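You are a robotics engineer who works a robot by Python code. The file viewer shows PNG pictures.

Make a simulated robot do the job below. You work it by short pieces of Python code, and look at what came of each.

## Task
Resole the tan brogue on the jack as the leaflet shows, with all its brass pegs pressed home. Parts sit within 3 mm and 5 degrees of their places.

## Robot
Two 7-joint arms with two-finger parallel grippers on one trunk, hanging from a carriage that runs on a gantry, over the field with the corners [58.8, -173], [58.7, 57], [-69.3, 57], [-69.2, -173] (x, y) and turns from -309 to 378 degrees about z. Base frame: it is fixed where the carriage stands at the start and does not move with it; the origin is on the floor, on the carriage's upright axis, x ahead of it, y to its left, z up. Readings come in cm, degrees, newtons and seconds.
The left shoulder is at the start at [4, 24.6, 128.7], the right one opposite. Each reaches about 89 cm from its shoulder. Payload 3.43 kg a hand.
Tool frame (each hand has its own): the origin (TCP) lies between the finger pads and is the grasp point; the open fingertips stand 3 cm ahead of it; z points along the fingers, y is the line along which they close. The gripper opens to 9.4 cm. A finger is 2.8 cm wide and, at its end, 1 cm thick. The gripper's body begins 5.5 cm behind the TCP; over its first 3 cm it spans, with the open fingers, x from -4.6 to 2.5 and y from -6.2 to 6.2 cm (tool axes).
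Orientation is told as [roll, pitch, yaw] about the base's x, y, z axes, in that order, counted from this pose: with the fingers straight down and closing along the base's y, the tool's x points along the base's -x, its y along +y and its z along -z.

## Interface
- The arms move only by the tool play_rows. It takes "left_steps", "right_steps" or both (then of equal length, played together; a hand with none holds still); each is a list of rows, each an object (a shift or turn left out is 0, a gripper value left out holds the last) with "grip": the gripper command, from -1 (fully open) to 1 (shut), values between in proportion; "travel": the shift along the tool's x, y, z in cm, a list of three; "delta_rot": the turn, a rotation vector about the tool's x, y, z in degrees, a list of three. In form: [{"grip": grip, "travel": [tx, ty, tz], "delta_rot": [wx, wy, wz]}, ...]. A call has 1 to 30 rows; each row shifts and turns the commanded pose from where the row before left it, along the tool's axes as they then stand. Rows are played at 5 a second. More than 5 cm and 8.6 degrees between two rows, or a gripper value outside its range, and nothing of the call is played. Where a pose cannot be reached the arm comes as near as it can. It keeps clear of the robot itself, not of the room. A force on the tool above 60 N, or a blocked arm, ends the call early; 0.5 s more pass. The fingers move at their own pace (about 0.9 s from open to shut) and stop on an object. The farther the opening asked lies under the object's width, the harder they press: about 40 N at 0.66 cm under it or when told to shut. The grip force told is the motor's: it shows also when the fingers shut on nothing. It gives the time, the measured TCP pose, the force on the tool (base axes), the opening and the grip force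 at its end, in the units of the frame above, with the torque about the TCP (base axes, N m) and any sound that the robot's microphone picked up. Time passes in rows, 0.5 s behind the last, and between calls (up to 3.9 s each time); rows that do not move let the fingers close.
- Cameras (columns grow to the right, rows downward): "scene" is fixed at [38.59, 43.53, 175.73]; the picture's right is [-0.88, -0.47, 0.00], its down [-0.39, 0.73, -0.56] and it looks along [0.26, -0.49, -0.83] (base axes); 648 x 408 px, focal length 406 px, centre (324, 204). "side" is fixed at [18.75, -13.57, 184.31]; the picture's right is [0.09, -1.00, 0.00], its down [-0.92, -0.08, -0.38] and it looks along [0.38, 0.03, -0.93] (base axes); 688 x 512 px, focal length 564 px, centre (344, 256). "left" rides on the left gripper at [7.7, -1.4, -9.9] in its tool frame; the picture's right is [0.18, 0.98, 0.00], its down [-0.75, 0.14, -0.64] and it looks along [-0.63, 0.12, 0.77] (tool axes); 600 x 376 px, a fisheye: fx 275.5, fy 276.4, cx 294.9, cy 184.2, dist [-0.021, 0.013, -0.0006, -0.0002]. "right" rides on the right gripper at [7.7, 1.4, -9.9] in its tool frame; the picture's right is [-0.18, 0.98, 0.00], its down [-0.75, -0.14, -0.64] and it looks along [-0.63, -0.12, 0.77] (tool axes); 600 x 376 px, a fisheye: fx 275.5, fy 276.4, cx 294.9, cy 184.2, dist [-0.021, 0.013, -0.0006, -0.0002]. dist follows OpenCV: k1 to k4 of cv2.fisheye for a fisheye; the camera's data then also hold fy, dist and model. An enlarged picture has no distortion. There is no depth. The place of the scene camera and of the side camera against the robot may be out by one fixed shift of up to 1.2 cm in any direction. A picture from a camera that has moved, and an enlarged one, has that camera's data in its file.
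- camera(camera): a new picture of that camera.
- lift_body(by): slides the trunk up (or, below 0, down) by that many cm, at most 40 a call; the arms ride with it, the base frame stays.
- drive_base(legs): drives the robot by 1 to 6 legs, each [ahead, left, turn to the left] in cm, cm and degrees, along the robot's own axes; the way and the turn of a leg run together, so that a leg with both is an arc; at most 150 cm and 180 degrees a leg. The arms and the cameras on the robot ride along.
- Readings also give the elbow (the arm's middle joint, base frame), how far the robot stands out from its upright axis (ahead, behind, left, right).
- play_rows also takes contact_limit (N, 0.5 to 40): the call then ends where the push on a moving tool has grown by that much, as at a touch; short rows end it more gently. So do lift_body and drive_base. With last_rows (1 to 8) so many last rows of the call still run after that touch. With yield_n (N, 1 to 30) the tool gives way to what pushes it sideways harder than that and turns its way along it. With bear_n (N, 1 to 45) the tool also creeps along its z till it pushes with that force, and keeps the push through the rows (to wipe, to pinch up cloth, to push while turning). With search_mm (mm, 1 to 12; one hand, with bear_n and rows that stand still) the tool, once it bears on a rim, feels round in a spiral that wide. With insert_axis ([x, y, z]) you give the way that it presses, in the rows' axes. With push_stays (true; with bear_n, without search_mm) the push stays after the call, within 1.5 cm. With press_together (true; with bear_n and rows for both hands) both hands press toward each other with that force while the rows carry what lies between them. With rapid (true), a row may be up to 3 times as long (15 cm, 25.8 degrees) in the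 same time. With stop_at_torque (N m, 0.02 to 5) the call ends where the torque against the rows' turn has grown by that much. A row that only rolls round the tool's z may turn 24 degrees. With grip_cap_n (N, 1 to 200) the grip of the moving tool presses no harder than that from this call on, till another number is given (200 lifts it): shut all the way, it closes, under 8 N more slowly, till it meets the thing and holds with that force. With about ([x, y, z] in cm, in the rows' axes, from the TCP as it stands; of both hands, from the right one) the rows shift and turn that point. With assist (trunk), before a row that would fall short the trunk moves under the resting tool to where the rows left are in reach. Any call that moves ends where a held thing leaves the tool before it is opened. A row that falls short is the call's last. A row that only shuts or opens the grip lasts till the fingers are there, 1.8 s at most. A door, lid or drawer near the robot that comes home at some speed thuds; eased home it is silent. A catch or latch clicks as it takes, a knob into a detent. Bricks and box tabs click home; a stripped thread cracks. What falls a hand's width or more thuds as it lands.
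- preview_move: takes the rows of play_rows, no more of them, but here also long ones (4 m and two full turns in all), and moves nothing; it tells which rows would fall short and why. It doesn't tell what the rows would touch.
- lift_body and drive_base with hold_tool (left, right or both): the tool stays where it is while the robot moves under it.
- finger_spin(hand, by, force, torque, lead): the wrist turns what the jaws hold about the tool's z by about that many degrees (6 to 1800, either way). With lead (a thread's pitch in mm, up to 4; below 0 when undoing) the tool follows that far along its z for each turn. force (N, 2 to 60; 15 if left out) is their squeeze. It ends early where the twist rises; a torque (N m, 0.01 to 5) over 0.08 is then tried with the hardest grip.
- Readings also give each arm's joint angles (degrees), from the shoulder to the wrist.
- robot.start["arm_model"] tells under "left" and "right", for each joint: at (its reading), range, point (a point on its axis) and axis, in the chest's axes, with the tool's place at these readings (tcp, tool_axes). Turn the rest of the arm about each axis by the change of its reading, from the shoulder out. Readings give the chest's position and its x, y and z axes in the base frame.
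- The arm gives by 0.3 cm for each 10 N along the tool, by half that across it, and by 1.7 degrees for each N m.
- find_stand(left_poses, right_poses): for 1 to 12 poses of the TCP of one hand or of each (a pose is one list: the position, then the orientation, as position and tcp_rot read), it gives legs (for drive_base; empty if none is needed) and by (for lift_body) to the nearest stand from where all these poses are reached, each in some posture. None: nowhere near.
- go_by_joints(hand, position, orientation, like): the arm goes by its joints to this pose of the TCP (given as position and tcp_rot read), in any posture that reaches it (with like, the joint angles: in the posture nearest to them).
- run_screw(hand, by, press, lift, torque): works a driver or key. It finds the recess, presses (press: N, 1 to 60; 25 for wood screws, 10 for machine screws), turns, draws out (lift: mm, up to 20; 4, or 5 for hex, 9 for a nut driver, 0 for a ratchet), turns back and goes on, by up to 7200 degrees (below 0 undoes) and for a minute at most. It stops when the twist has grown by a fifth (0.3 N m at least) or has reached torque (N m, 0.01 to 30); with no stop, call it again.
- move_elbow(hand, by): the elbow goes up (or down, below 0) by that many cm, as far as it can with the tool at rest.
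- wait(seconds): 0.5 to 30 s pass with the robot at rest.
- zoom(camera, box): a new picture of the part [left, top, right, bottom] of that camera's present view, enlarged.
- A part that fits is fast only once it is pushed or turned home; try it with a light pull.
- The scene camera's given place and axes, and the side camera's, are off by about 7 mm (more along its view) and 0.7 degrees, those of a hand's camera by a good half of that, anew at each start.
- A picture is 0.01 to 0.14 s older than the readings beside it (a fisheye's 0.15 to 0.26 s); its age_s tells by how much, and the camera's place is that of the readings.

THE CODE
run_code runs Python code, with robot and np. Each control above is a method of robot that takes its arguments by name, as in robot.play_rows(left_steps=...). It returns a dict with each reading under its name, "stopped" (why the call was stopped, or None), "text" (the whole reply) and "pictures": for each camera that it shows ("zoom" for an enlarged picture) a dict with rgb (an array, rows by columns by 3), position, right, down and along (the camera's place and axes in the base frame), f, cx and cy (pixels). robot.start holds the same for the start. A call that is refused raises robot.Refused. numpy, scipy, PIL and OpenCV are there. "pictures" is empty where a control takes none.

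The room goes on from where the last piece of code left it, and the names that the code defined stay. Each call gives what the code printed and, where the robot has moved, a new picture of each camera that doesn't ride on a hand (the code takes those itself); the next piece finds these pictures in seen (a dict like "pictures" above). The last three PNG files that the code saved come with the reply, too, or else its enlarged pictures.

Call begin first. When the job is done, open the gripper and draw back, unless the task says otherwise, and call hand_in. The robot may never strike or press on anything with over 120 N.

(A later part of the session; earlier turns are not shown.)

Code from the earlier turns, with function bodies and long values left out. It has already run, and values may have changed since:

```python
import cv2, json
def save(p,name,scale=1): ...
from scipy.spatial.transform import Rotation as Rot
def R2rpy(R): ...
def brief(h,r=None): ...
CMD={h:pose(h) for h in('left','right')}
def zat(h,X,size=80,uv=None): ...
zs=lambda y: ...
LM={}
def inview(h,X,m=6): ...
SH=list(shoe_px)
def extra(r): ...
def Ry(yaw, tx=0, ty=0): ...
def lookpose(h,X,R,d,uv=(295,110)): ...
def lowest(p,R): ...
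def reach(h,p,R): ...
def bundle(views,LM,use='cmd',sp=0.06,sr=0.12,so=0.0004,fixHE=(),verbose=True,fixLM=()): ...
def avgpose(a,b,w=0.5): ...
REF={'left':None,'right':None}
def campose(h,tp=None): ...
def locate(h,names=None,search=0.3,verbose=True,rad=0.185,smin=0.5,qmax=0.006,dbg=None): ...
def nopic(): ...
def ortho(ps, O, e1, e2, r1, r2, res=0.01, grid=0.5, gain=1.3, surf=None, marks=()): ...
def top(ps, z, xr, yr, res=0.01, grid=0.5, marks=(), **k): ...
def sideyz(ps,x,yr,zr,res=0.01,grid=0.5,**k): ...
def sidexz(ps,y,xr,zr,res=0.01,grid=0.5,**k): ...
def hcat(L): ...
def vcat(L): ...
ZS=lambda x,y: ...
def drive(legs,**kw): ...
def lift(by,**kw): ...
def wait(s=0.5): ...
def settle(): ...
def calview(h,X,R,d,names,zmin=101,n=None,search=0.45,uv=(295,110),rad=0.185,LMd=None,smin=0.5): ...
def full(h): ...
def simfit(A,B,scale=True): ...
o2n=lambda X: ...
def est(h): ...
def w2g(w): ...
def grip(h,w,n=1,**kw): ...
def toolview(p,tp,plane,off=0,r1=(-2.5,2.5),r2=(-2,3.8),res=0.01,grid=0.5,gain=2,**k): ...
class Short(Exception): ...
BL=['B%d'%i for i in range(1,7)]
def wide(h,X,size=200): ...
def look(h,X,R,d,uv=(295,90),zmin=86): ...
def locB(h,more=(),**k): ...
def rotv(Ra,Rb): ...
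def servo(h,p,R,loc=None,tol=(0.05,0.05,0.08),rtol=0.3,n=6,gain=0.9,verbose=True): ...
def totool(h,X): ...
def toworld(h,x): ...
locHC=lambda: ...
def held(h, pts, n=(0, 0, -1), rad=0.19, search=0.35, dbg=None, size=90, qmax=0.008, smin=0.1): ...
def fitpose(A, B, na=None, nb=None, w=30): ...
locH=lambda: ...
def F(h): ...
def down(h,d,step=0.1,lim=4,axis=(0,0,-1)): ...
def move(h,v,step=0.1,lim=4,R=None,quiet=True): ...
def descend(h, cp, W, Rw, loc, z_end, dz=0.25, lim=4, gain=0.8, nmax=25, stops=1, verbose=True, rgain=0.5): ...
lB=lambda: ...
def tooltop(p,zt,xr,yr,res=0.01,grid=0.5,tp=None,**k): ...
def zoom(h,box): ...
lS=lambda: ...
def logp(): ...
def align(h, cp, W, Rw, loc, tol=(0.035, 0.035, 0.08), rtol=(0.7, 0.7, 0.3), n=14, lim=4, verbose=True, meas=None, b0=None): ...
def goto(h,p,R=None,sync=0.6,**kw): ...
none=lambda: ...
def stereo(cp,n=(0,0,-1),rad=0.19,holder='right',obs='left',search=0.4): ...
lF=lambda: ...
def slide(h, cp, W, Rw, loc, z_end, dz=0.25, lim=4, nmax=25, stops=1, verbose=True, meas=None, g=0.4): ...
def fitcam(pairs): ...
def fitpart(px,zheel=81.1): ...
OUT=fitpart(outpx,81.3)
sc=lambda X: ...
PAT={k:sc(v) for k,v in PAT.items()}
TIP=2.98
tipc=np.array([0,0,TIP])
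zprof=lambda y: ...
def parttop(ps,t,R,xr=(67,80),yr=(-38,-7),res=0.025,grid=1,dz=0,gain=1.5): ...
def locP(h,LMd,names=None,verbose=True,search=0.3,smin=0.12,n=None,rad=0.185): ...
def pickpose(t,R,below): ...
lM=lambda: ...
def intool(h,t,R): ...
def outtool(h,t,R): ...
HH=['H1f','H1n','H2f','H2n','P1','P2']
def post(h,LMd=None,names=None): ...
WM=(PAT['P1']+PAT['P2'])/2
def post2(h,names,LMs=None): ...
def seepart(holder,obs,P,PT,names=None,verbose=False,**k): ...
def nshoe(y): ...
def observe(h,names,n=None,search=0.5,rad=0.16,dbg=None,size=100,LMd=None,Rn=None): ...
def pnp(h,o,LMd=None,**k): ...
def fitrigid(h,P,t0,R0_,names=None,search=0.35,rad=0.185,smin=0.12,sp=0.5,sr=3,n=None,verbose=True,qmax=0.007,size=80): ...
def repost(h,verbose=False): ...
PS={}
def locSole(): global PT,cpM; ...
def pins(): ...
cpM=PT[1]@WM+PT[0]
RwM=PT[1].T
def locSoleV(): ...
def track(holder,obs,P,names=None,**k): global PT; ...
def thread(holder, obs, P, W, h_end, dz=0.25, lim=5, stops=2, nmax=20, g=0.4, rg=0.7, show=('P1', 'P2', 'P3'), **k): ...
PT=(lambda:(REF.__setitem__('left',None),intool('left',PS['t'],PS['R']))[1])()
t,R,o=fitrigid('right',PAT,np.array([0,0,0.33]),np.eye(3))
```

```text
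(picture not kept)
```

```python
LMID={k:R@PAT[k]+t for k in PAT}
goto('left',CMD['left'][0]+[0,3,4]); goto('left',[64,12,104],Ry(270)); 
PO={k:v for k,v in PAT.items() if k not in('Tf','Tn')}
tO,RO=fitpose([PAT[k] for k in PO],[OUT[k]+[0.07,0.03,0.15] for k in PO])
look('left',RO@np.array([73.3,-20,96])+tO,Ry(270,0,0),27,(295,110),zmin=87)
tO,RO,o=fitrigid('left',PO,tO,RO,search=0.6); tO,RO,o=fitrigid('left',PO,tO,RO); print(list(o),np.degrees(Rot.from_matrix(RO).as_rotvec()))
OUTW={k:RO@PAT[k]+tO for k in PO}; print(OUTW['P1'],OUTW['P2'],OUTW['P3'])
save(parttop([zat('left',RO@np.array([73.3,-22,96])+tO,240)],tO,RO,gain=1.1),'a0.png')
```

```text
fitrigid 11 shift [ 0.12  -0.105 -0.208] [ 0.13 -0.42  0.19] err med/max 0.12 0.48
fitrigid 10 shift [-0.002  0.001  0.005] [ 0.07 -0.08  0.01] err med/max 0.05 0.12
['H1f', 'H2f', 'H2n', 'S1f', 'S1n', 'S2f', 'S2n', 'P1', 'P2', 'P3'] [3.085 0.    1.9  ]
[62.679 23.392 81.294] [62.792 19.989 81.193] [63.65   4.69  82.372]
at 729 s; pictures: scene, side, a0.png
```

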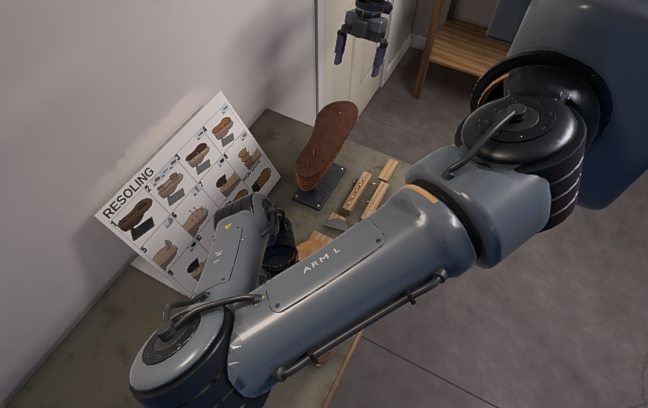

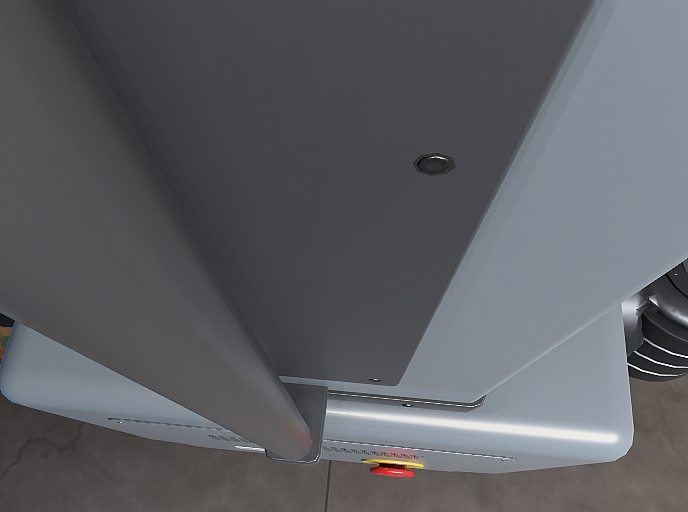

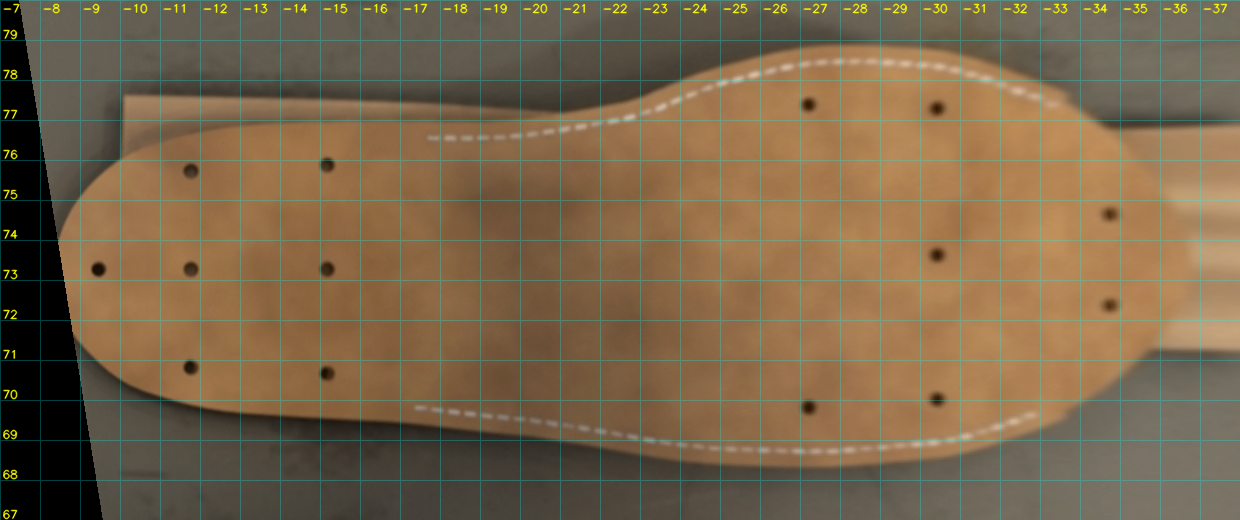

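```python
Wm,Rm=pickpose(tO,RO,0.37); print(Wm,R2rpy(Rm))
goto('left',Wm+[0,0,4]-Rm@tipc,Rm)
lO=lambda:locP('left',OUTW,verbose=False)
align('left',tipc,Wm+[0,0,1.0],Rm,lO,tol=0.12,n=4)
align('left',tipc,Wm,Rm,lO,tol=(0.08,0.15,0.05),rtol=(0.7,0.5,0.5),n=8)
PT=intool('left',tO,RO)
grip('left',0,n=3,grip_cap_n=200)
settle(); t,R,o=fitrigid('left',PO,*outtool('left',*PT),names=HH); PT=intool('left',t,R)
goto('left',CMD['left'][0]+[0,0,2.5],step=0.6)
settle(); t,R,o=fitrigid('left',PO,*outtool('left',*PT),names=HH); PT=intool('left',t,R); brief('left')
save(full('left'),'a0.png')
```

```text
[62.743 16.791 81.049] [  0.318  -6.608 -90.422]
align 1 err [-0.09  -0.064 -0.061] [-0.13 -0.1   0.04] F [-0.2 -0.3 -0.4]
align 1 err [-0.005  0.008  0.02 ] [-0.15 -0.11  0.03] F [-0.2  0.5 -0.7]
left width 7.75 gf 40.2 F [0.5, -0.5, 0.2]
fitrigid 6 shift [-0.068  0.018  0.037] [ 0.41 -0.08  0.05] err med/max 0.14 0.19
fitrigid 6 shift [-0.001 -0.     0.009] [ 0.09 -0.1   0.01] err med/max 0.15 0.33
left pos [62.61, 17.26, 86.57] rot [0.2, -6.9, -90.4] F [0.0, 0.5, -2.1] T [0.06, 0.02, -0.02] w 7.75 gf 39.9 q [57.4, 54.7, -111.7, 100.6, -39.0, -20.5, 36.2] stop None
at 740 s; pictures: scene, side, a0.png
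```

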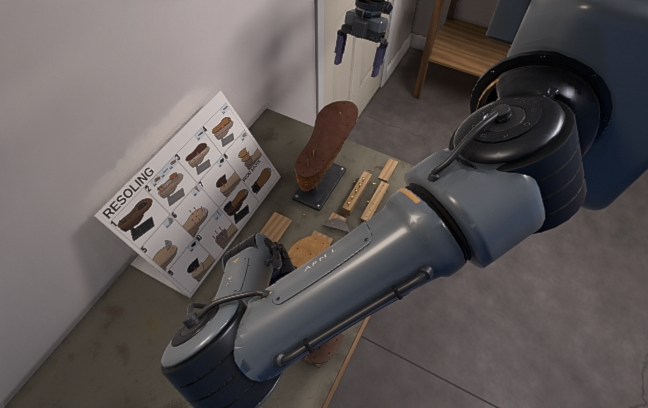

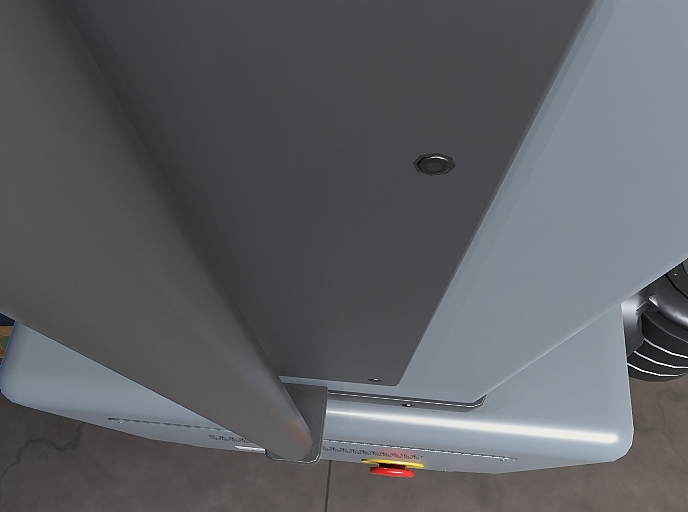

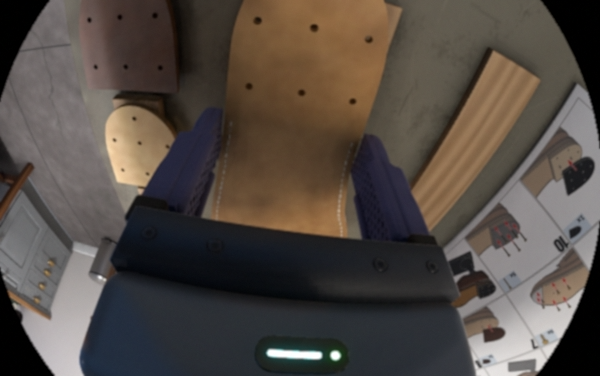

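```python
goto('left',[66,16,104.5],PT[1].T,step=2)
post('right',LMID,SH)
t,R,o=fitrigid('left',PO,*outtool('left',*PT),names=HH); PT=intool('left',t,R)
cpM=PT[1]@WM+PT[0]; RwM=PT[1].T
goto('left',WM+[0,0,6.3]-RwM@cpM,RwM,step=2)
t,R=track('left','right',PO,search=0.6); t,R=track('left','right',PO); print(PS['n'],pins())
def locSole(): t,R,o=seepart('left','right',PO,PT); PS.update(t=t,R=R,n=len(o))
cpM=PT[1]@WM+PT[0]; RwM=PT[1].T
goto('left',WM+[0,0,4.4]-RwM@cpM,RwM,step=1)
t,R=track('left','right',PO); cpM=PT[1]@WM+PT[0]; RwM=PT[1].T
align('left',cpM,WM+[0,0,3.72],RwM,locSole,tol=(0.04,0.04,0.08),rtol=(0.5,0.6,0.25),n=10); print(pins(),PS['n'])
nopic()
```

```text
locP right ['H1f', 'H1n', 'H2f', 'H2n', 'S1f', 'S1n', 'S2f', 'S2n', 'Tf', 'Tn'] true-cmd [-0.002  0.082  0.037] maxerr 0.15
bench refs {'B1': array([0.14, 0.08, 0.01]), 'B2': array([0.14, 0.07, 0.01]), 'B3': array([0.13, 0.07, 0.01]), 'B4': array([0.13, 0.07, 0.  ]), 'B5': array([0.12, 0.07, 0.  ]), 'B6': array([ 0.11,  0.07, -0.  ])}
fitrigid 6 shift [ 0.001 -0.002  0.01 ] [ 0.04  0.08 -0.02] err med/max 0.16 0.4
12 {'P1': array([ 0.199, -0.148,  6.432]), 'P2': array([ 0.205, -0.148,  6.419]), 'P3': array([ 0.228, -0.155,  6.365])}
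align 10 err [-0.056  0.003  0.011] [-0.01 -0.13 -0.25] F [-0.4 -0.6 -0.3]
{'P1': array([ 0.049, -0.003,  3.709]), 'P2': array([ 0.064, -0.003,  3.709]), 'P3': array([ 0.135, -0.001,  3.705])} 12
at 765 s; pictures: scene, side, none.png
```

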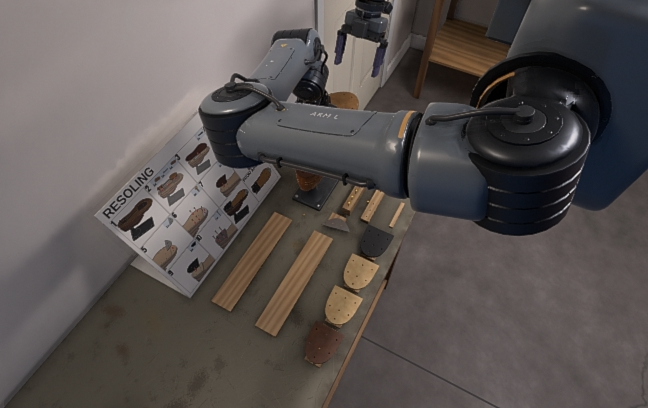

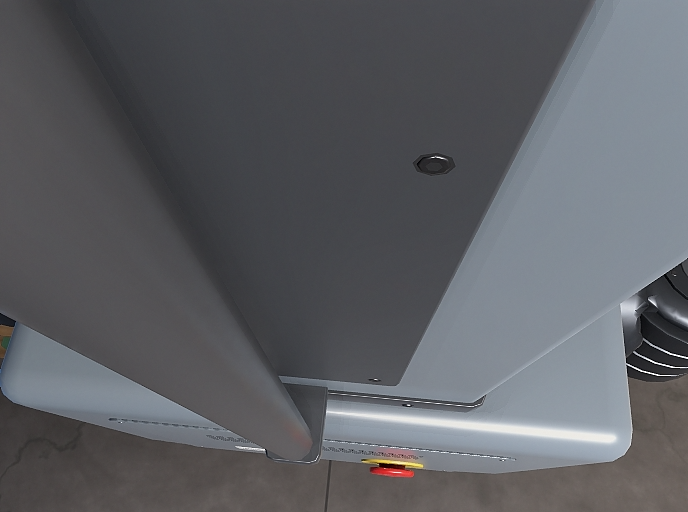

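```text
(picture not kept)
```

```python
thread('left','right',PO,WM,0.8,dz=lambda h:0.25 if h>2.8 else 0.3,nmax=24,g=0.5)
save(hcat([zat('left',toworld('left',cpM),170)['rgb'],np.rot90(zat('right',[73.3,-28,97.5],140)['rgb'],2)]),'a0.png')
```

```text
h 3.71 {'P1': [0.05, -0.0, 3.71], 'P2': [0.06, -0.0, 3.71], 'P3': [0.13, -0.0, 3.71]} er [-0.  -0.1 -0.3] F [-0.4 -0.6 -0.3] 12
 h 3.37 {'P1': [0.01, -0.0, 3.37], 'P2': [0.02, -0.0, 3.37], 'P3': [0.09, -0.0, 3.36]} er [-0.  -0.2 -0.2] F [-0.1 -0.3 -2.3] 12
 h 3.17 {'P1': [0.04, 0.04, 3.17], 'P2': [0.02, 0.04, 3.16], 'P3': [-0.04, 0.03, 3.09]} er [-0.2 -0.1  0.3] F [ 1.1 -0.1 -1.7] 12
 h 3.11 {'P1': [0.01, 0.01, 3.15], 'P2': [-0.01, 0.01, 3.08], 'P3': [-0.1, -0.02, 2.8]} er [-1.1 -0.   0.3] F [ 1.3  0.4 -0.7] 12
 h 3.09 {'P1': [-0.0, -0.02, 3.11], 'P2': [-0.0, -0.02, 3.06], 'P3': [0.0, -0.05, 2.83]} er [-0.8 -0.2 -0. ] F [ 0.2 -0.1 -1.1] 12
 h 2.90 {'P1': [-0.01, 0.02, 2.93], 'P2': [0.01, 0.02, 2.86], 'P3': [0.12, -0.01, 2.59]} er [-1.  -0.1 -0.4] F [ 2.1  1.5 -0.8] 11
 h 2.87 {'P1': [-0.0, 0.02, 2.88], 'P2': [0.0, 0.02, 2.85], 'P3': [0.01, 0.0, 2.73]} er [-0.5  0.2 -0.1] F [ 0.1  0.3 -0.3] 12
 h 2.80 {'P1': [-0.01, 0.01, 2.85], 'P2': [-0.01, 0.01, 2.74], 'P3': [-0.03, -0.05, 2.27]} er [-1.8 -0.   0.1] F [ 0.5 -2.1 -1. ] 6
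 h 2.78 {'P1': [-0.01, 0.03, 2.82], 'P2': [-0.01, 0.03, 2.73], 'P3': [-0.06, -0.02, 2.32]} er [-1.5  0.2  0.2] F [ 1.  -3.  -0.7] 11
 h 2.80 {'P1': [-0.01, 0.03, 2.81], 'P2': [-0.01, 0.03, 2.78], 'P3': [0.01, 0.01, 2.63]} er [-0.6  0.3 -0.1] F [ 2.1 -3.9 -0.3] 12
 h 2.57 {'P1': [0.0, 0.09, 2.58], 'P2': [0.01, 0.09, 2.57], 'P3': [0.06, 0.09, 2.52]} er [-0.2  0.1 -0.2] F [ 0.9 -0.4 -0.9] 1
fitrigid: nothing seen
 h 2.16 {'P1': [-0.1, -0.02, 2.18], 'P2': [-0.1, -0.02, 2.15], 'P3': [-0.09, -0.04, 2.03]} er [-0.5  0.1 -0.1] F [-0.7  2.3 -0.9] 0
fitrigid: nothing seen
 h 2.00 {'P1': [-0.05, -0.02, 1.99], 'P2': [-0.05, -0.02, 2.01], 'P3': [-0.05, -0.01, 2.08]} er [ 0.3  0.3 -0.1] F [0.2 1.8 1.6] 0
 h 1.65 {'P1': [0.02, -0.01, 1.69], 'P2': [0.03, -0.01, 1.6], 'P3': [0.05, -0.05, 1.22]} er [-1.5  0.3 -0.1] F [-0.6  0.3 -0.6] 10
 h 1.66 {'P1': [0.01, 0.01, 1.69], 'P2': [0.02, 0.01, 1.63], 'P3': [0.05, -0.02, 1.38]} er [-0.9  0.1 -0.1] F [-0.8 -0.6 -1.5] 10
 h 1.65 {'P1': [0.03, -0.01, 1.66], 'P2': [0.04, -0.01, 1.64], 'P3': [0.09, -0.03, 1.52]} er [-0.4  0.2 -0.2] F [-1.4  1.2 -2.4] 11
 h 1.66 {'P1': [0.03, -0.03, 1.7], 'P2': [0.04, -0.03, 1.62], 'P3': [0.07, -0.07, 1.25]} er [-1.4  0.3 -0.1] F [-1.4  3.3  1.6] 11
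 h 1.64 {'P1': [0.04, -0.01, 1.69], 'P2': [0.04, -0.01, 1.6], 'P3': [0.02, -0.06, 1.23]} er [-1.4  0.3  0.1] F [-2.1  3.9  1.7] 11
 h 1.58 {'P1': [0.04, -0.01, 1.61], 'P2': [0.04, -0.01, 1.55], 'P3': [0.01, -0.04, 1.28]} er [-1.   0.3  0. ] F [-0.3  0.8 -0.9] 10
 h 1.47 {'P1': [0.03, 0.0, 1.48], 'P2': [0.03, 0.0, 1.46], 'P3': [0.01, -0.01, 1.38]} er [-0.3  0.2  0. ] F [-0.3  0.8 -1.6] 9
 h 1.31 {'P1': [-0.0, 0.01, 1.32], 'P2': [-0.01, 0.01, 1.3], 'P3': [-0.02, -0.01, 1.18]} er [-0.5  0.3  0. ] F [ 2.7  0.4 -0.2] 10
 h 0.94 {'P1': [-0.0, -0.02, 0.94], 'P2': [-0.0, -0.02, 0.93], 'P3': [-0.01, -0.03, 0.92]} er [-0.1  0.5 -0. ] F [ 0.3 -0.5 -0.3] 10
 h 0.87 {'P1': [0.03, 0.0, 0.87], 'P2': [0.03, 0.0, 0.87], 'P3': [0.03, 0.01, 0.9]} er [ 0.1  0.2 -0. ] F [0.4 0.2 1.8] 10
 h 0.85 {'P1': [0.02, 0.02, 0.85], 'P2': [0.02, 0.02, 0.85], 'P3': [0.03, 0.02, 0.85]} er [-0.   0.1 -0. ] F [ 0.2 -0.7  3. ] 9
at 801 s; pictures: scene, side, a0.png
```

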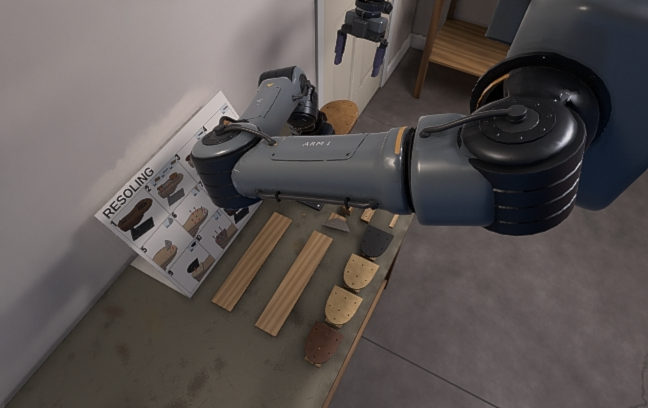

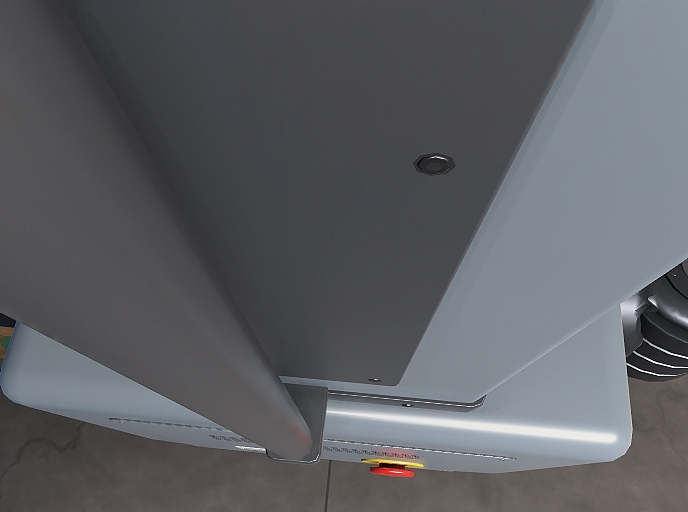

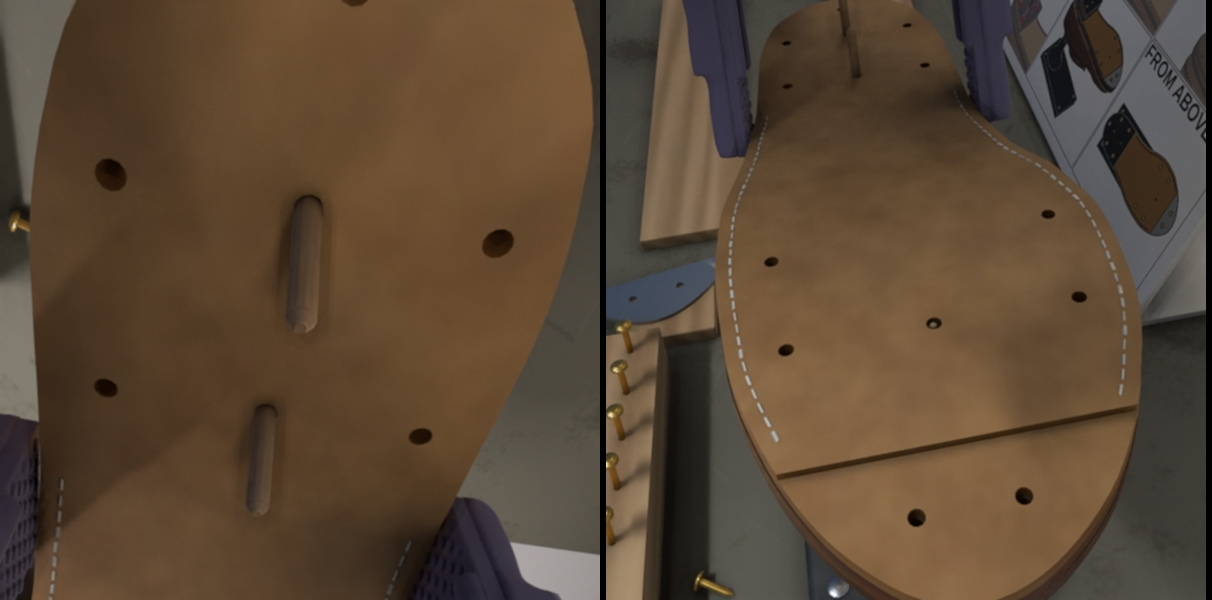

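```python
grip('left',9.4,n=3); goto('left',CMD['left'][0]+[0,0.7,5],step=1); goto('left',[68,-5,110],Ry(270))
repost('right',True); t,R,o=fitrigid('right',PO,np.array([0,0,0.85]),np.eye(3)); print({k:(R@PAT[k]+t-PAT[k]).round(3) for k in('H0','P2','S1f','S1n','P3')})
LO={k:R@PAT[k]+t for k in PAT if k not in('P1','P2','P3')}
for k in('Tf','Tn'): LO[k]=LO[k]-[0,0,0.2]
oa=observe('right',['Tf','Tn'],rad=0.185,search=0.4,LMd=LO); ca=campose('right')
goto('right',[70,-34,109],Ry(30,0,-10)); locP('right',LO,[k for k in LO if k[0]!='T'])
ob=observe('right',['Tf','Tn'],rad=0.185,search=0.4,LMd=LO); cb=campose('right')
def tri2(L):
    A=np.zeros((3,3)); b=np.zeros(3)
    for (c,Rc),d in L: d=Rc@d; M=np.eye(3)-np.outer(d,d); A+=M; b+=M@c
    X=np.linalg.solve(A,b); return X,max(np.linalg.norm(np.cross(X-c,Rc@d)) for (c,Rc),d in L)
for k in('Tf','Tn'):
    X,e=tri2([(ca,oa[k]['dc']),(cb,ob[k]['dc'])]); print(k,X,e,X-PAT[k]); LO[k]=X
z=zat('right',[73.4,-34,97.3],130)
save(hcat([top(z,lambda x,y:zprof(y)+LO['Tf'][2]-PAT['Tf'][2],(68.5,78.5),(-38,-31.5),0.0125),np.rot90(z['rgb'],2)]),'a0.png')
```

```text
left width 9.39 gf 0.1 F [-0.2, 0.1, -0.5]
   observer shift [ 0.006 -0.001  0.003] [ 0.002 -0.001  0.   ]
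fitrigid 9 shift [0.023 0.01  0.005] [ 0.   -0.04  0.  ] err med/max 0.02 0.11
{'H0': array([0.023, 0.01 , 0.856]), 'P2': array([0.023, 0.01 , 0.856]), 'S1f': array([0.023, 0.01 , 0.858]), 'S1n': array([0.023, 0.009, 0.852]), 'P3': array([0.023, 0.009, 0.855])}
locP right ['H0', 'H1n', 'H2n', 'S1f', 'S1n', 'S2f', 'S2n'] true-cmd [0.067 0.04  0.191] maxerr 0.13
Tf [ 74.706 -34.996  97.211] 0.006105994263057991 [0.029 0.012 0.649]
Tn [ 72.401 -34.996  97.208] 0.004451643724002892 [0.028 0.013 0.648]
at 811 s; pictures: scene, side, a0.png
```

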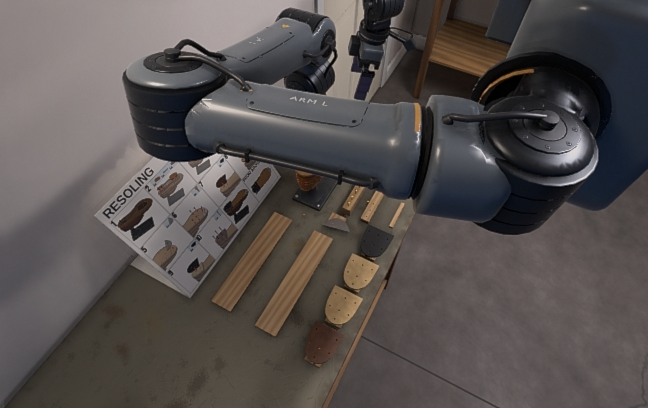

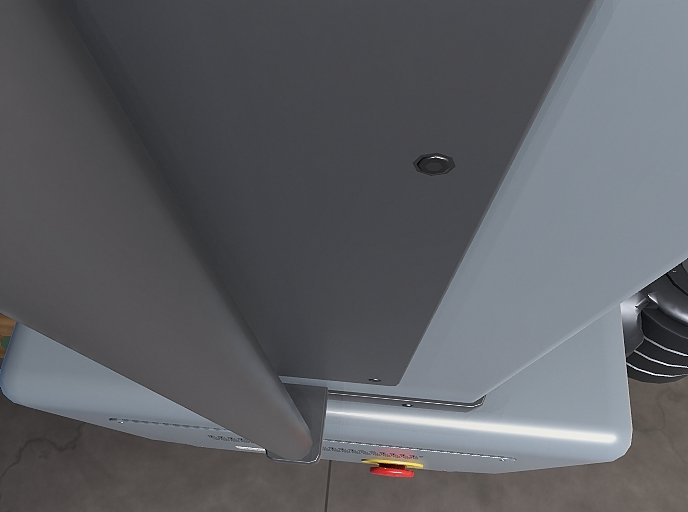

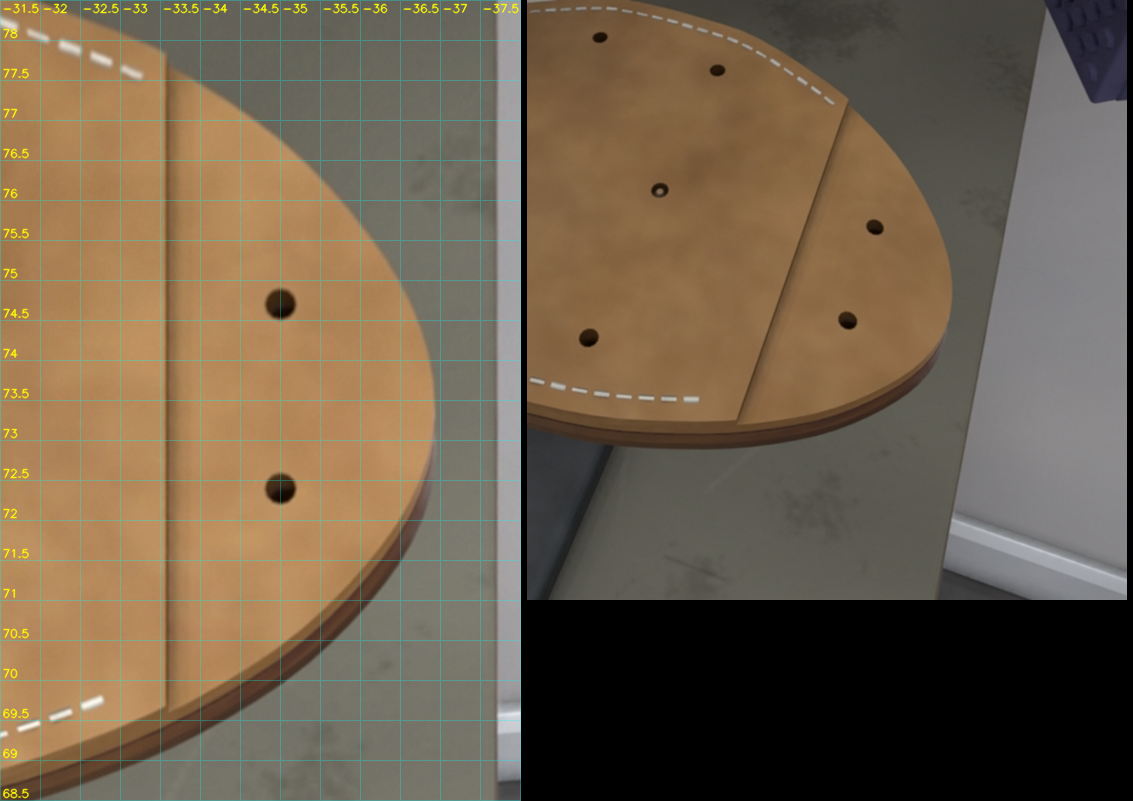

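```python
goto('right',[60,-38,104],Ry(30,0,0)); goto('right',[62,-36,100],Ry(20)); grip('right',1.0)
R=Ry(270,0,-50); p=lookpose('left',[62,-36,112],R,42,(295,100)); print(p); goto('left',p,R)
g1=zat('left',[62,-36,110],210); tp1=est('right')
goto('right',[62,-36,100],Ry(90)); g2=zat('left',[62,-36,110],210); tp2=est('right')
save(hcat([toolview(g1,tp1,'xz',0,(-10,12),(-26,4),0.04,2),toolview(g2,tp2,'yz',0,(-10,10),(-26,4),0.04,2)]),'a0.png')
```

```text
right width 1.61 gf 0.1 F [0.4, -0.5, 0.4]
[ 60.432  -9.142 124.168]
at 826 s; pictures: scene, side, a0.png
```

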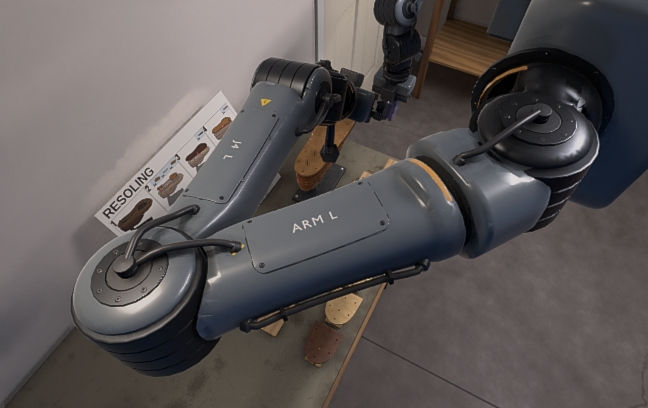

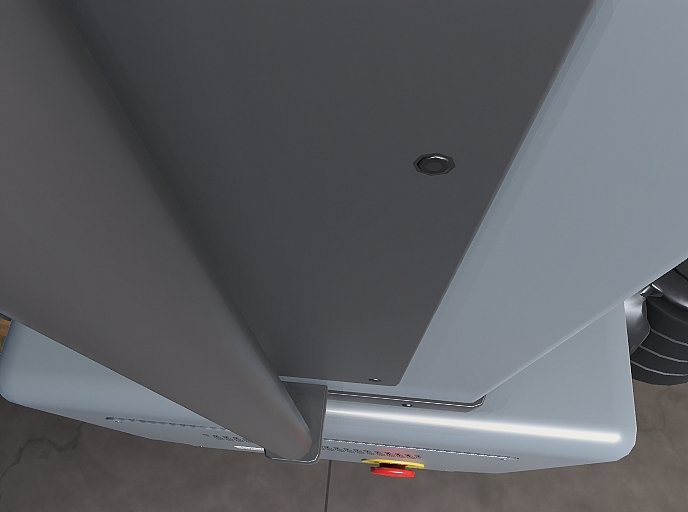

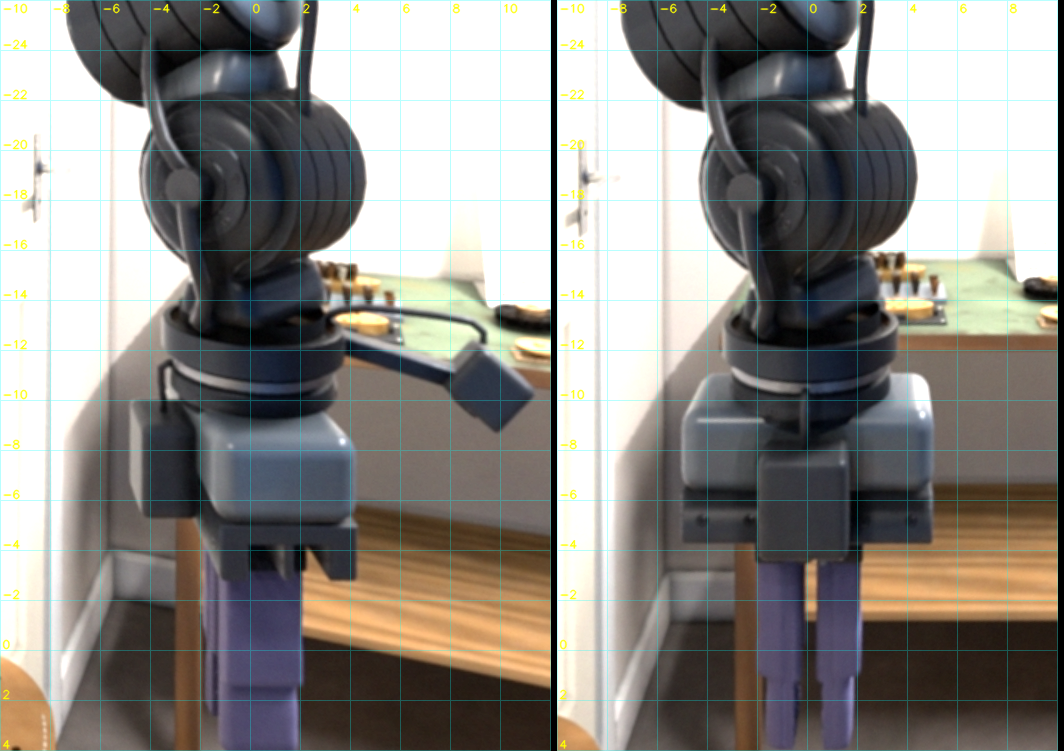

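```python
goto('left',[60,22,112],Ry(270)); grip('right',4.6)
goto('right',[58,-20,100],Ry(20)); goto('right',[61.5,-8,90],Ry(10.8))
TPL={k:LM[k] for k in('TPf','TPn')}; TPL.update({k:LM[k] for k in BL})
lT=lambda v=False:locP('right',TPL,verbose=v,rad=0.17)
lT(True)
z=zat('right',[62.4,-8.2,81],130)
uT=(LM['TPf']-LM['TPn']); uT[2]=0; uT/=np.linalg.norm(uT); vT=np.array([uT[1],-uT[0],0]); cT=(LM['TPf']+LM['TPn'])/2; print(uT,vT,cT)
save(hcat([ortho(z,cT,vT,uT,(-3,4),(5,-5),0.0125),np.rot90(z['rgb'],2)]),'a0.png')
```

```text
right width 4.59 gf 0.0 F [-0.1, -0.7, 0.5]
locP right ['TPf', 'TPn', 'B1', 'B2', 'B3', 'B4', 'B5', 'B6'] true-cmd [-0.163  0.068 -0.039] maxerr 0.15
[0.982 0.188 0.   ] [ 0.188 -0.982  0.   ] [62.413 -8.108 80.972]
at 836 s; pictures: scene, side, a0.png
```

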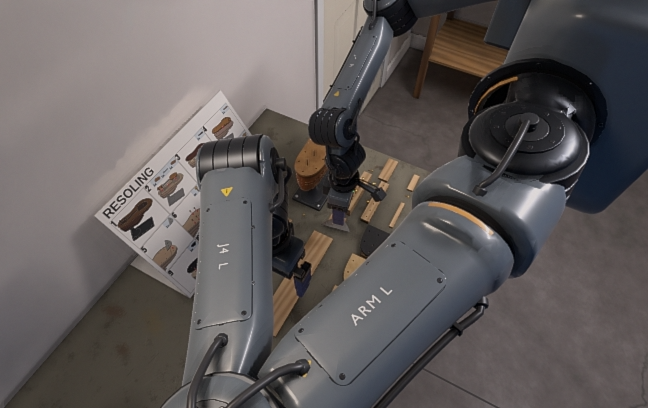

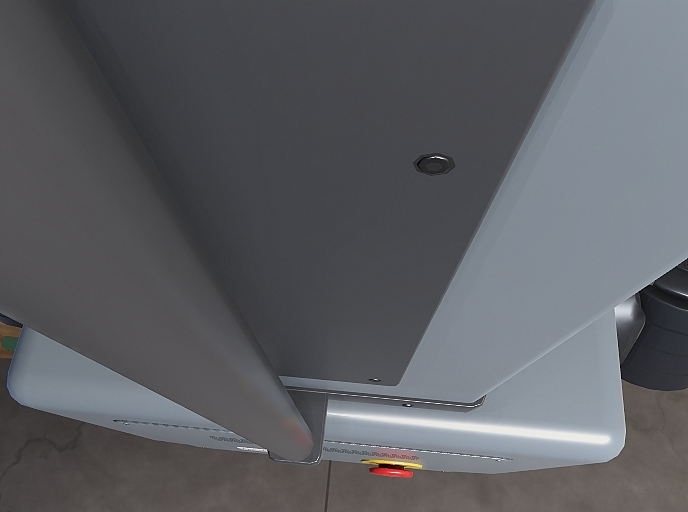

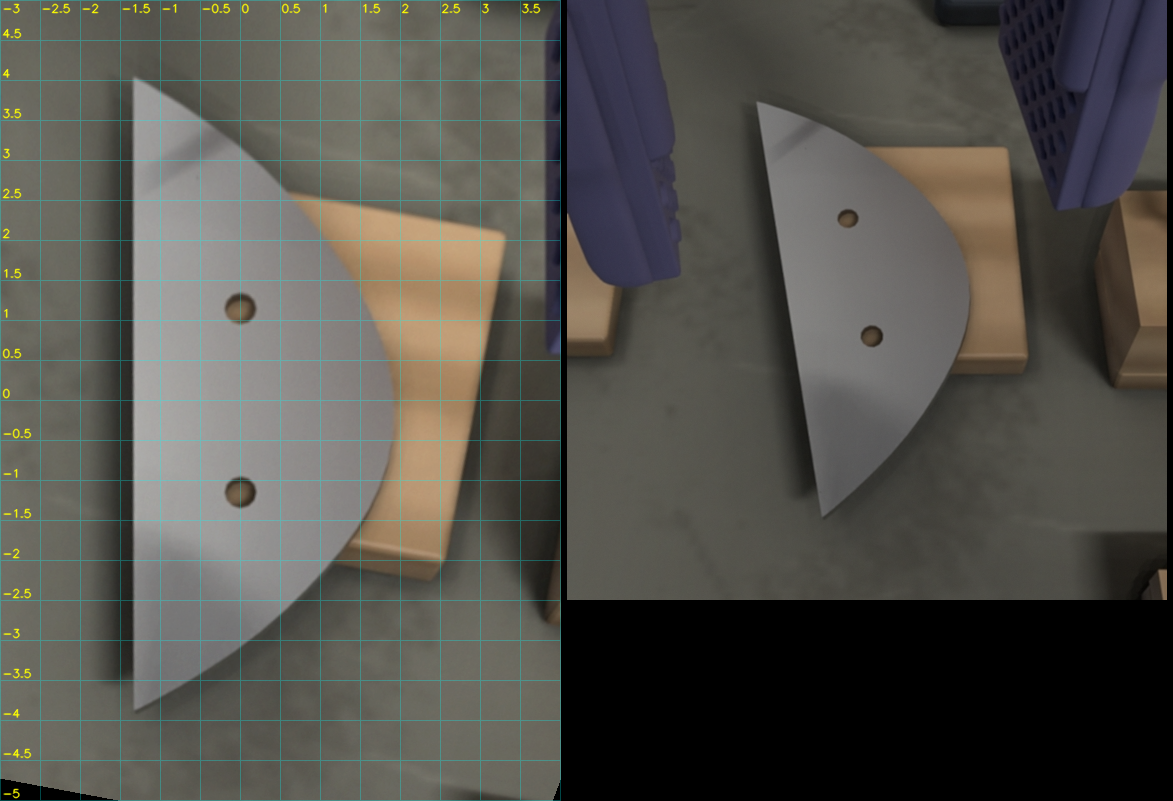

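```python
grip('right',4.0,n=2)
Wt=cT+0.295*vT-0.1*uT; Wt[2]=80.80; Rt=Ry(10.8)
goto('right',Wt+[0,0,TIP+2.5],Rt)
align('right',tipc,Wt+[0,0,0.6],Rt,lT,tol=0.1,n=4)
align('right',tipc,Wt,Rt,lT,tol=(0.1,0.07,0.035),rtol=(0.3,0.4,0.5),n=12,lim=3)
G={k:totool('right',LM[k]) for k in('TPf','TPn')}; print(G)
grip('right',0,n=3,grip_cap_n=20); goto('right',CMD['right'][0]+[0,0,2],step=0.5); brief('right')
hh=held('right',G); print({k:(v['x'].round(3),round(v['r'],3)) for k,v in hh.items()})
save(zat('right',toworld('right',tipc),170),'a0.png')
```

```text
right width 4.02 gf 0.0 F [-0.3, -0.7, -0.1]
align 2 err [ 0.011  0.011 -0.012] [ 0.18 -0.09 -0.03] F [ 0.  -0.1  0. ]
align 2 err [ 0.031 -0.005  0.024] [-0.18 -0.34 -0.  ] F [-0.2 -0.1  0.2]
{'TPf': array([-1.277,  0.285,  2.778]), 'TPn': array([1.019, 0.285, 2.792])}
  >> ['stopped in row 3 (right hand): the held thing left the tool; the commanded pose is now the measured one']
right width 1.02 gf 0.0 F [-0.5, 1.5, 0.9]
right pos [62.46, -8.38, 85.92] rot [0.1, 0.2, 10.7] F [0.0, 0.4, -0.6] T [0.0, 0.02, 0.03] w 0.0 gf 28.7 q [58.1, 2.5, -111.2, 79.0, -61.5, -26.9, 154.6] stop None
{}
at 850 s; pictures: scene, side, a0.png
```

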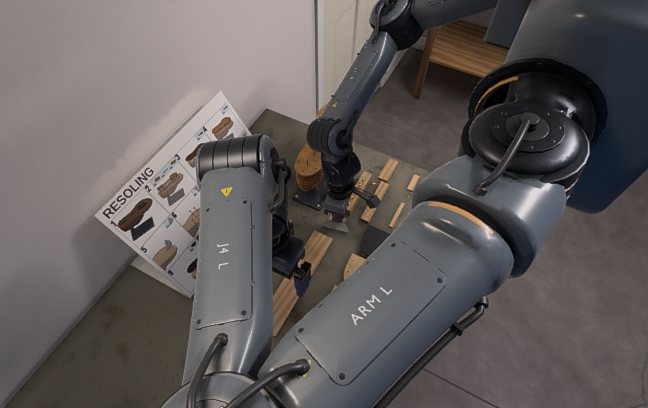

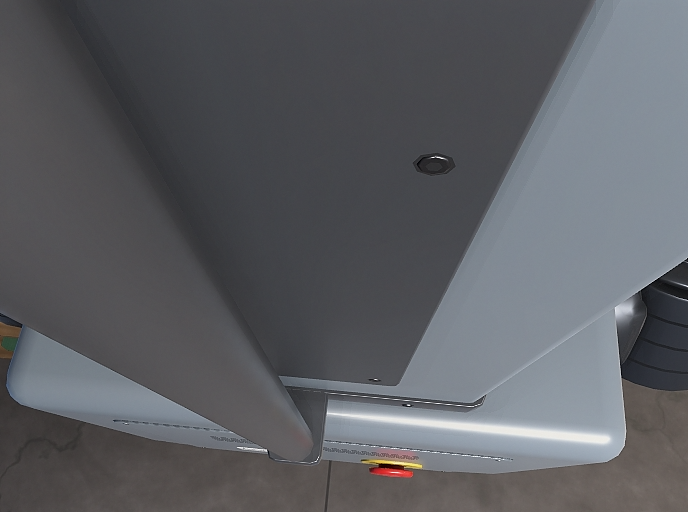

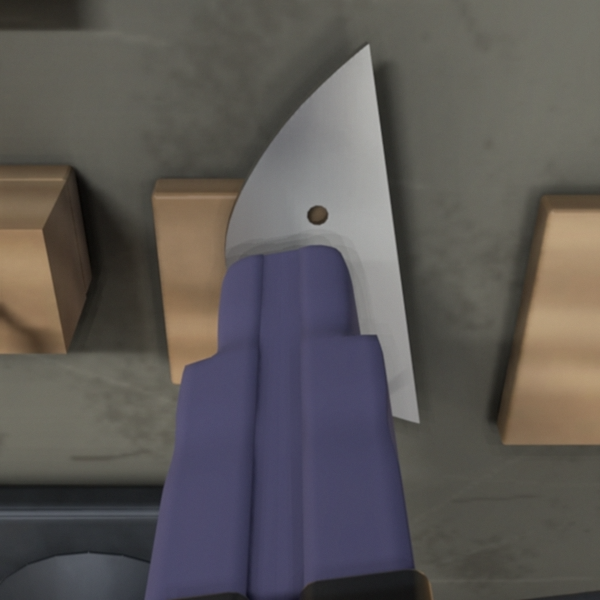

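```python
grip('right',5.5,n=2,grip_cap_n=200); goto('right',[61.5,-8,90],Ry(10.8))
locB('right'); oa=observe('right',['TPf','TPn'],rad=0.185,search=0.9); ca=campose('right'); za=zat('right',[62.4,-8.2,81],130)
goto('right',[57,-10,90],Ry(15,0,-30)); goto('right',[57,-9,86.5],Ry(15,0,-38)); print(lowest(*CMD['right']))
locB('right'); ob=observe('right',['TPf','TPn'],rad=0.185,search=0.9); cb=campose('right'); zb=zat('right',[62.4,-8.2,81],110)
for k in('TPf','TPn'):
    try: print(k,tri2([(ca,oa[k]['dc']),(cb,ob[k]['dc'])]),oa[k]['X'],LM[k])
    except KeyError: print('miss',k)
save(hcat([ortho(za,cT,vT,uT,(-3,4),(5,-5),0.0125),cv2.resize(np.rot90(zb['rgb'],2),(800,800))]),'a0.png')
```

```text
right width 5.41 gf 0.0 F [-0.2, 0.3, 0.1]
locate right 6 true-cmd [-0.129  0.062 -0.074] [-0.05  0.18  0.16] maxerr mrad 0.12
83.22082023230756
locate right 6 true-cmd [-0.123 -0.056  0.076] [ 0.06 -0.01  0.02] maxerr mrad 0.17
TPf (array([63.518, -7.531, 80.993]), np.float64(0.004899032144043395)) [63.53  -7.535 80.973] [63.54  -7.893 80.973]
TPn (array([61.275, -7.986, 80.986]), np.float64(0.003696324551869708)) [61.282 -7.99  80.971] [61.285 -8.323 80.971]
at 857 s; pictures: scene, side, a0.png
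```

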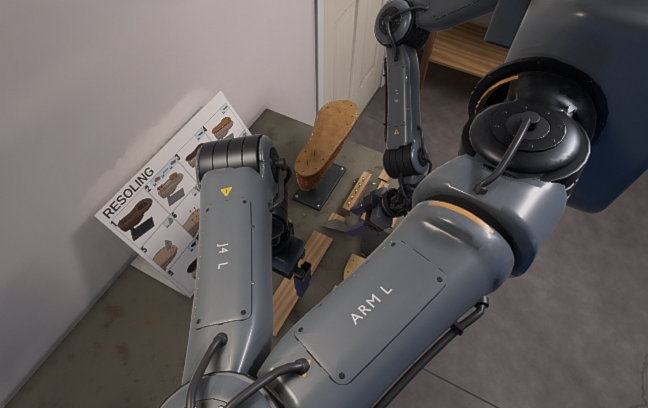

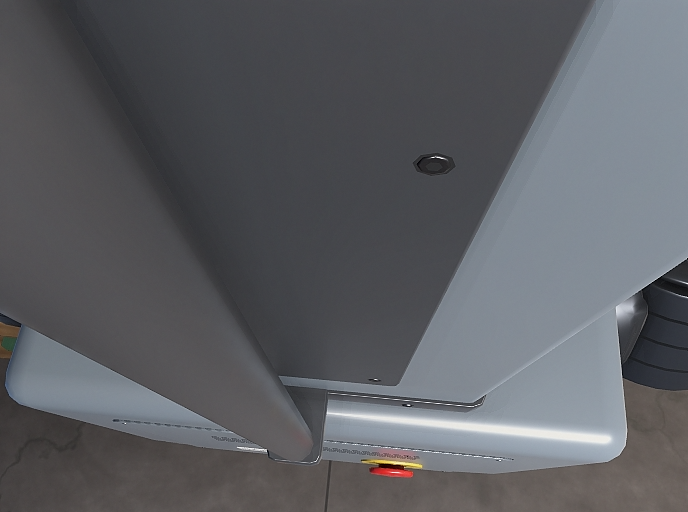

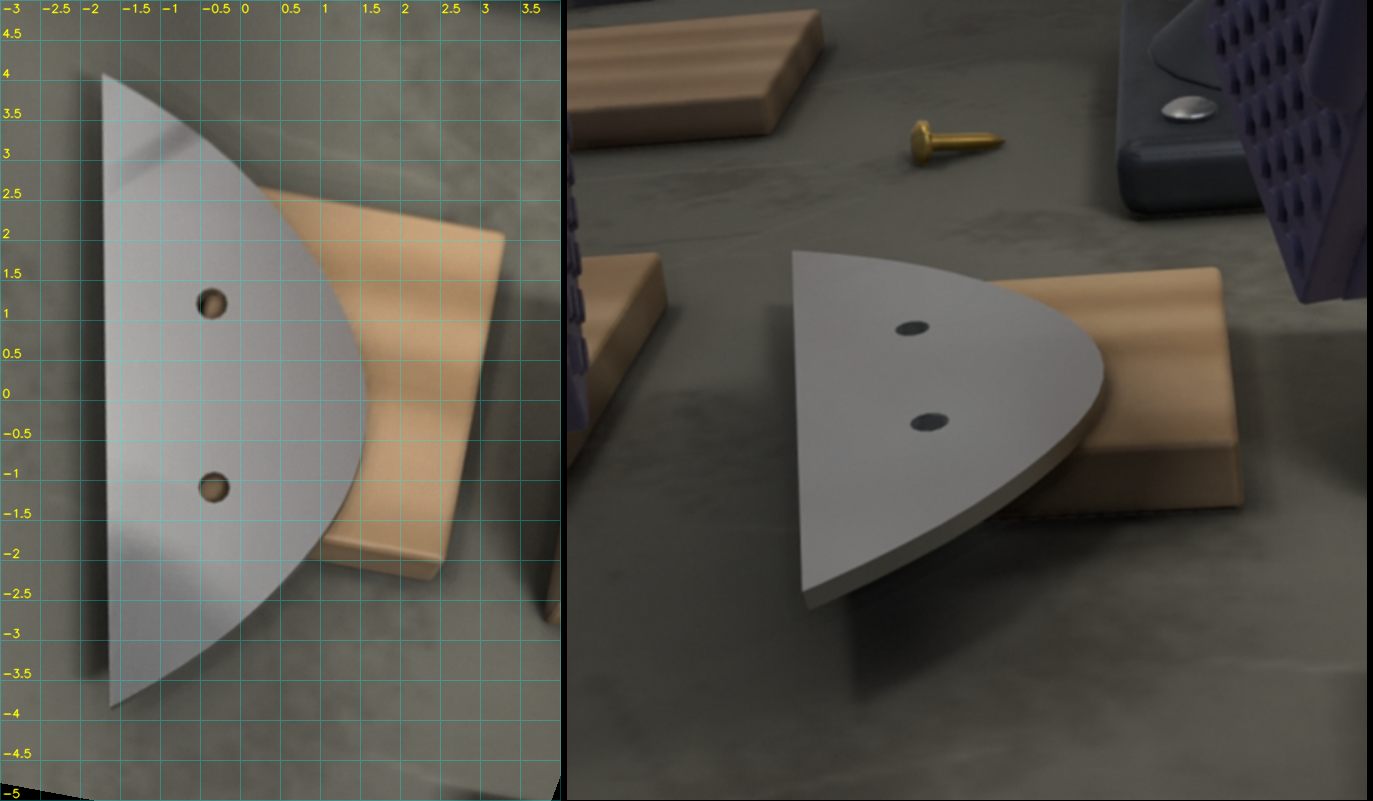

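```python
LM['TPf']=np.array([63.518,-7.531,80.99]); LM['TPn']=np.array([61.275,-7.986,80.99])
uT=(LM['TPf']-LM['TPn']); uT[2]=0; uT/=np.linalg.norm(uT); vT=np.array([uT[1],-uT[0],0]); cT=(LM['TPf']+LM['TPn'])/2; yawT=np.degrees(np.arctan2(uT[1],uT[0]))
TPL.update({k:LM[k] for k in('TPf','TPn')})
Rt=Rot.from_rotvec(-np.radians(3.5)*uT).as_matrix()@Ry(yawT); print(yawT,Rt[:,1],Rt[:,2])
goto('right',[59,-8.5,90],Rt); grip('right',4.0,n=2)
Wt=cT+(0.295+0.17)*vT-0.1*uT; Wt[2]=80.66
goto('right',Wt+[0,0,TIP+2.5],Rt)
align('right',tipc,Wt+[0,0,0.75],Rt,lT,tol=0.06,n=6)
X,ns=slide('right',tipc,Wt,Rt,lT,80.5,dz=0.15,lim=2.5)
print('finger inner corners',toworld('right',[[0,2.0,TIP],[0,-2.0,TIP]]))
save(np.rot90(zat('right',toworld('right',tipc),170)['rgb'],2),'a0.png')
```

```text
11.467041329991456 [-0.198  0.978 -0.061] [ 0.012 -0.06  -0.998]
right width 3.95 gf 0.1 F [-0.4, 0.4, 0.4]
align 2 err [-0.007  0.018  0.01 ] [-0.01  0.11  0.23] F [ 0.3  0.  -0.3]
 z 81.40 exy [-0.007  0.018] F [ 0.3  0.  -0.3]
 z 81.31 exy [ 0.042 -0.074] F [-0.3  0.3 -0.1]
 z 81.09 exy [-0.118  0.053] F [-0.2 -0.5 -0.2]
 z 80.98 exy [-0.035  0.107] F [0.  0.4 0.4]
 z 80.87 exy [-0.017 -0.042] F [ 0.2  0.9 -0.1]
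 z 80.72 exy [-0.065 -0.011] F [-0.2  0.   0.4]
 contact
 z 80.65 exy [-0.005  0.014] F [ 0.3  0.  -0.1]
finger inner corners [[ 62.007  -6.29   80.531]
 [ 62.785 -10.206  80.776]]
at 874 s; pictures: scene, side, a0.png
```

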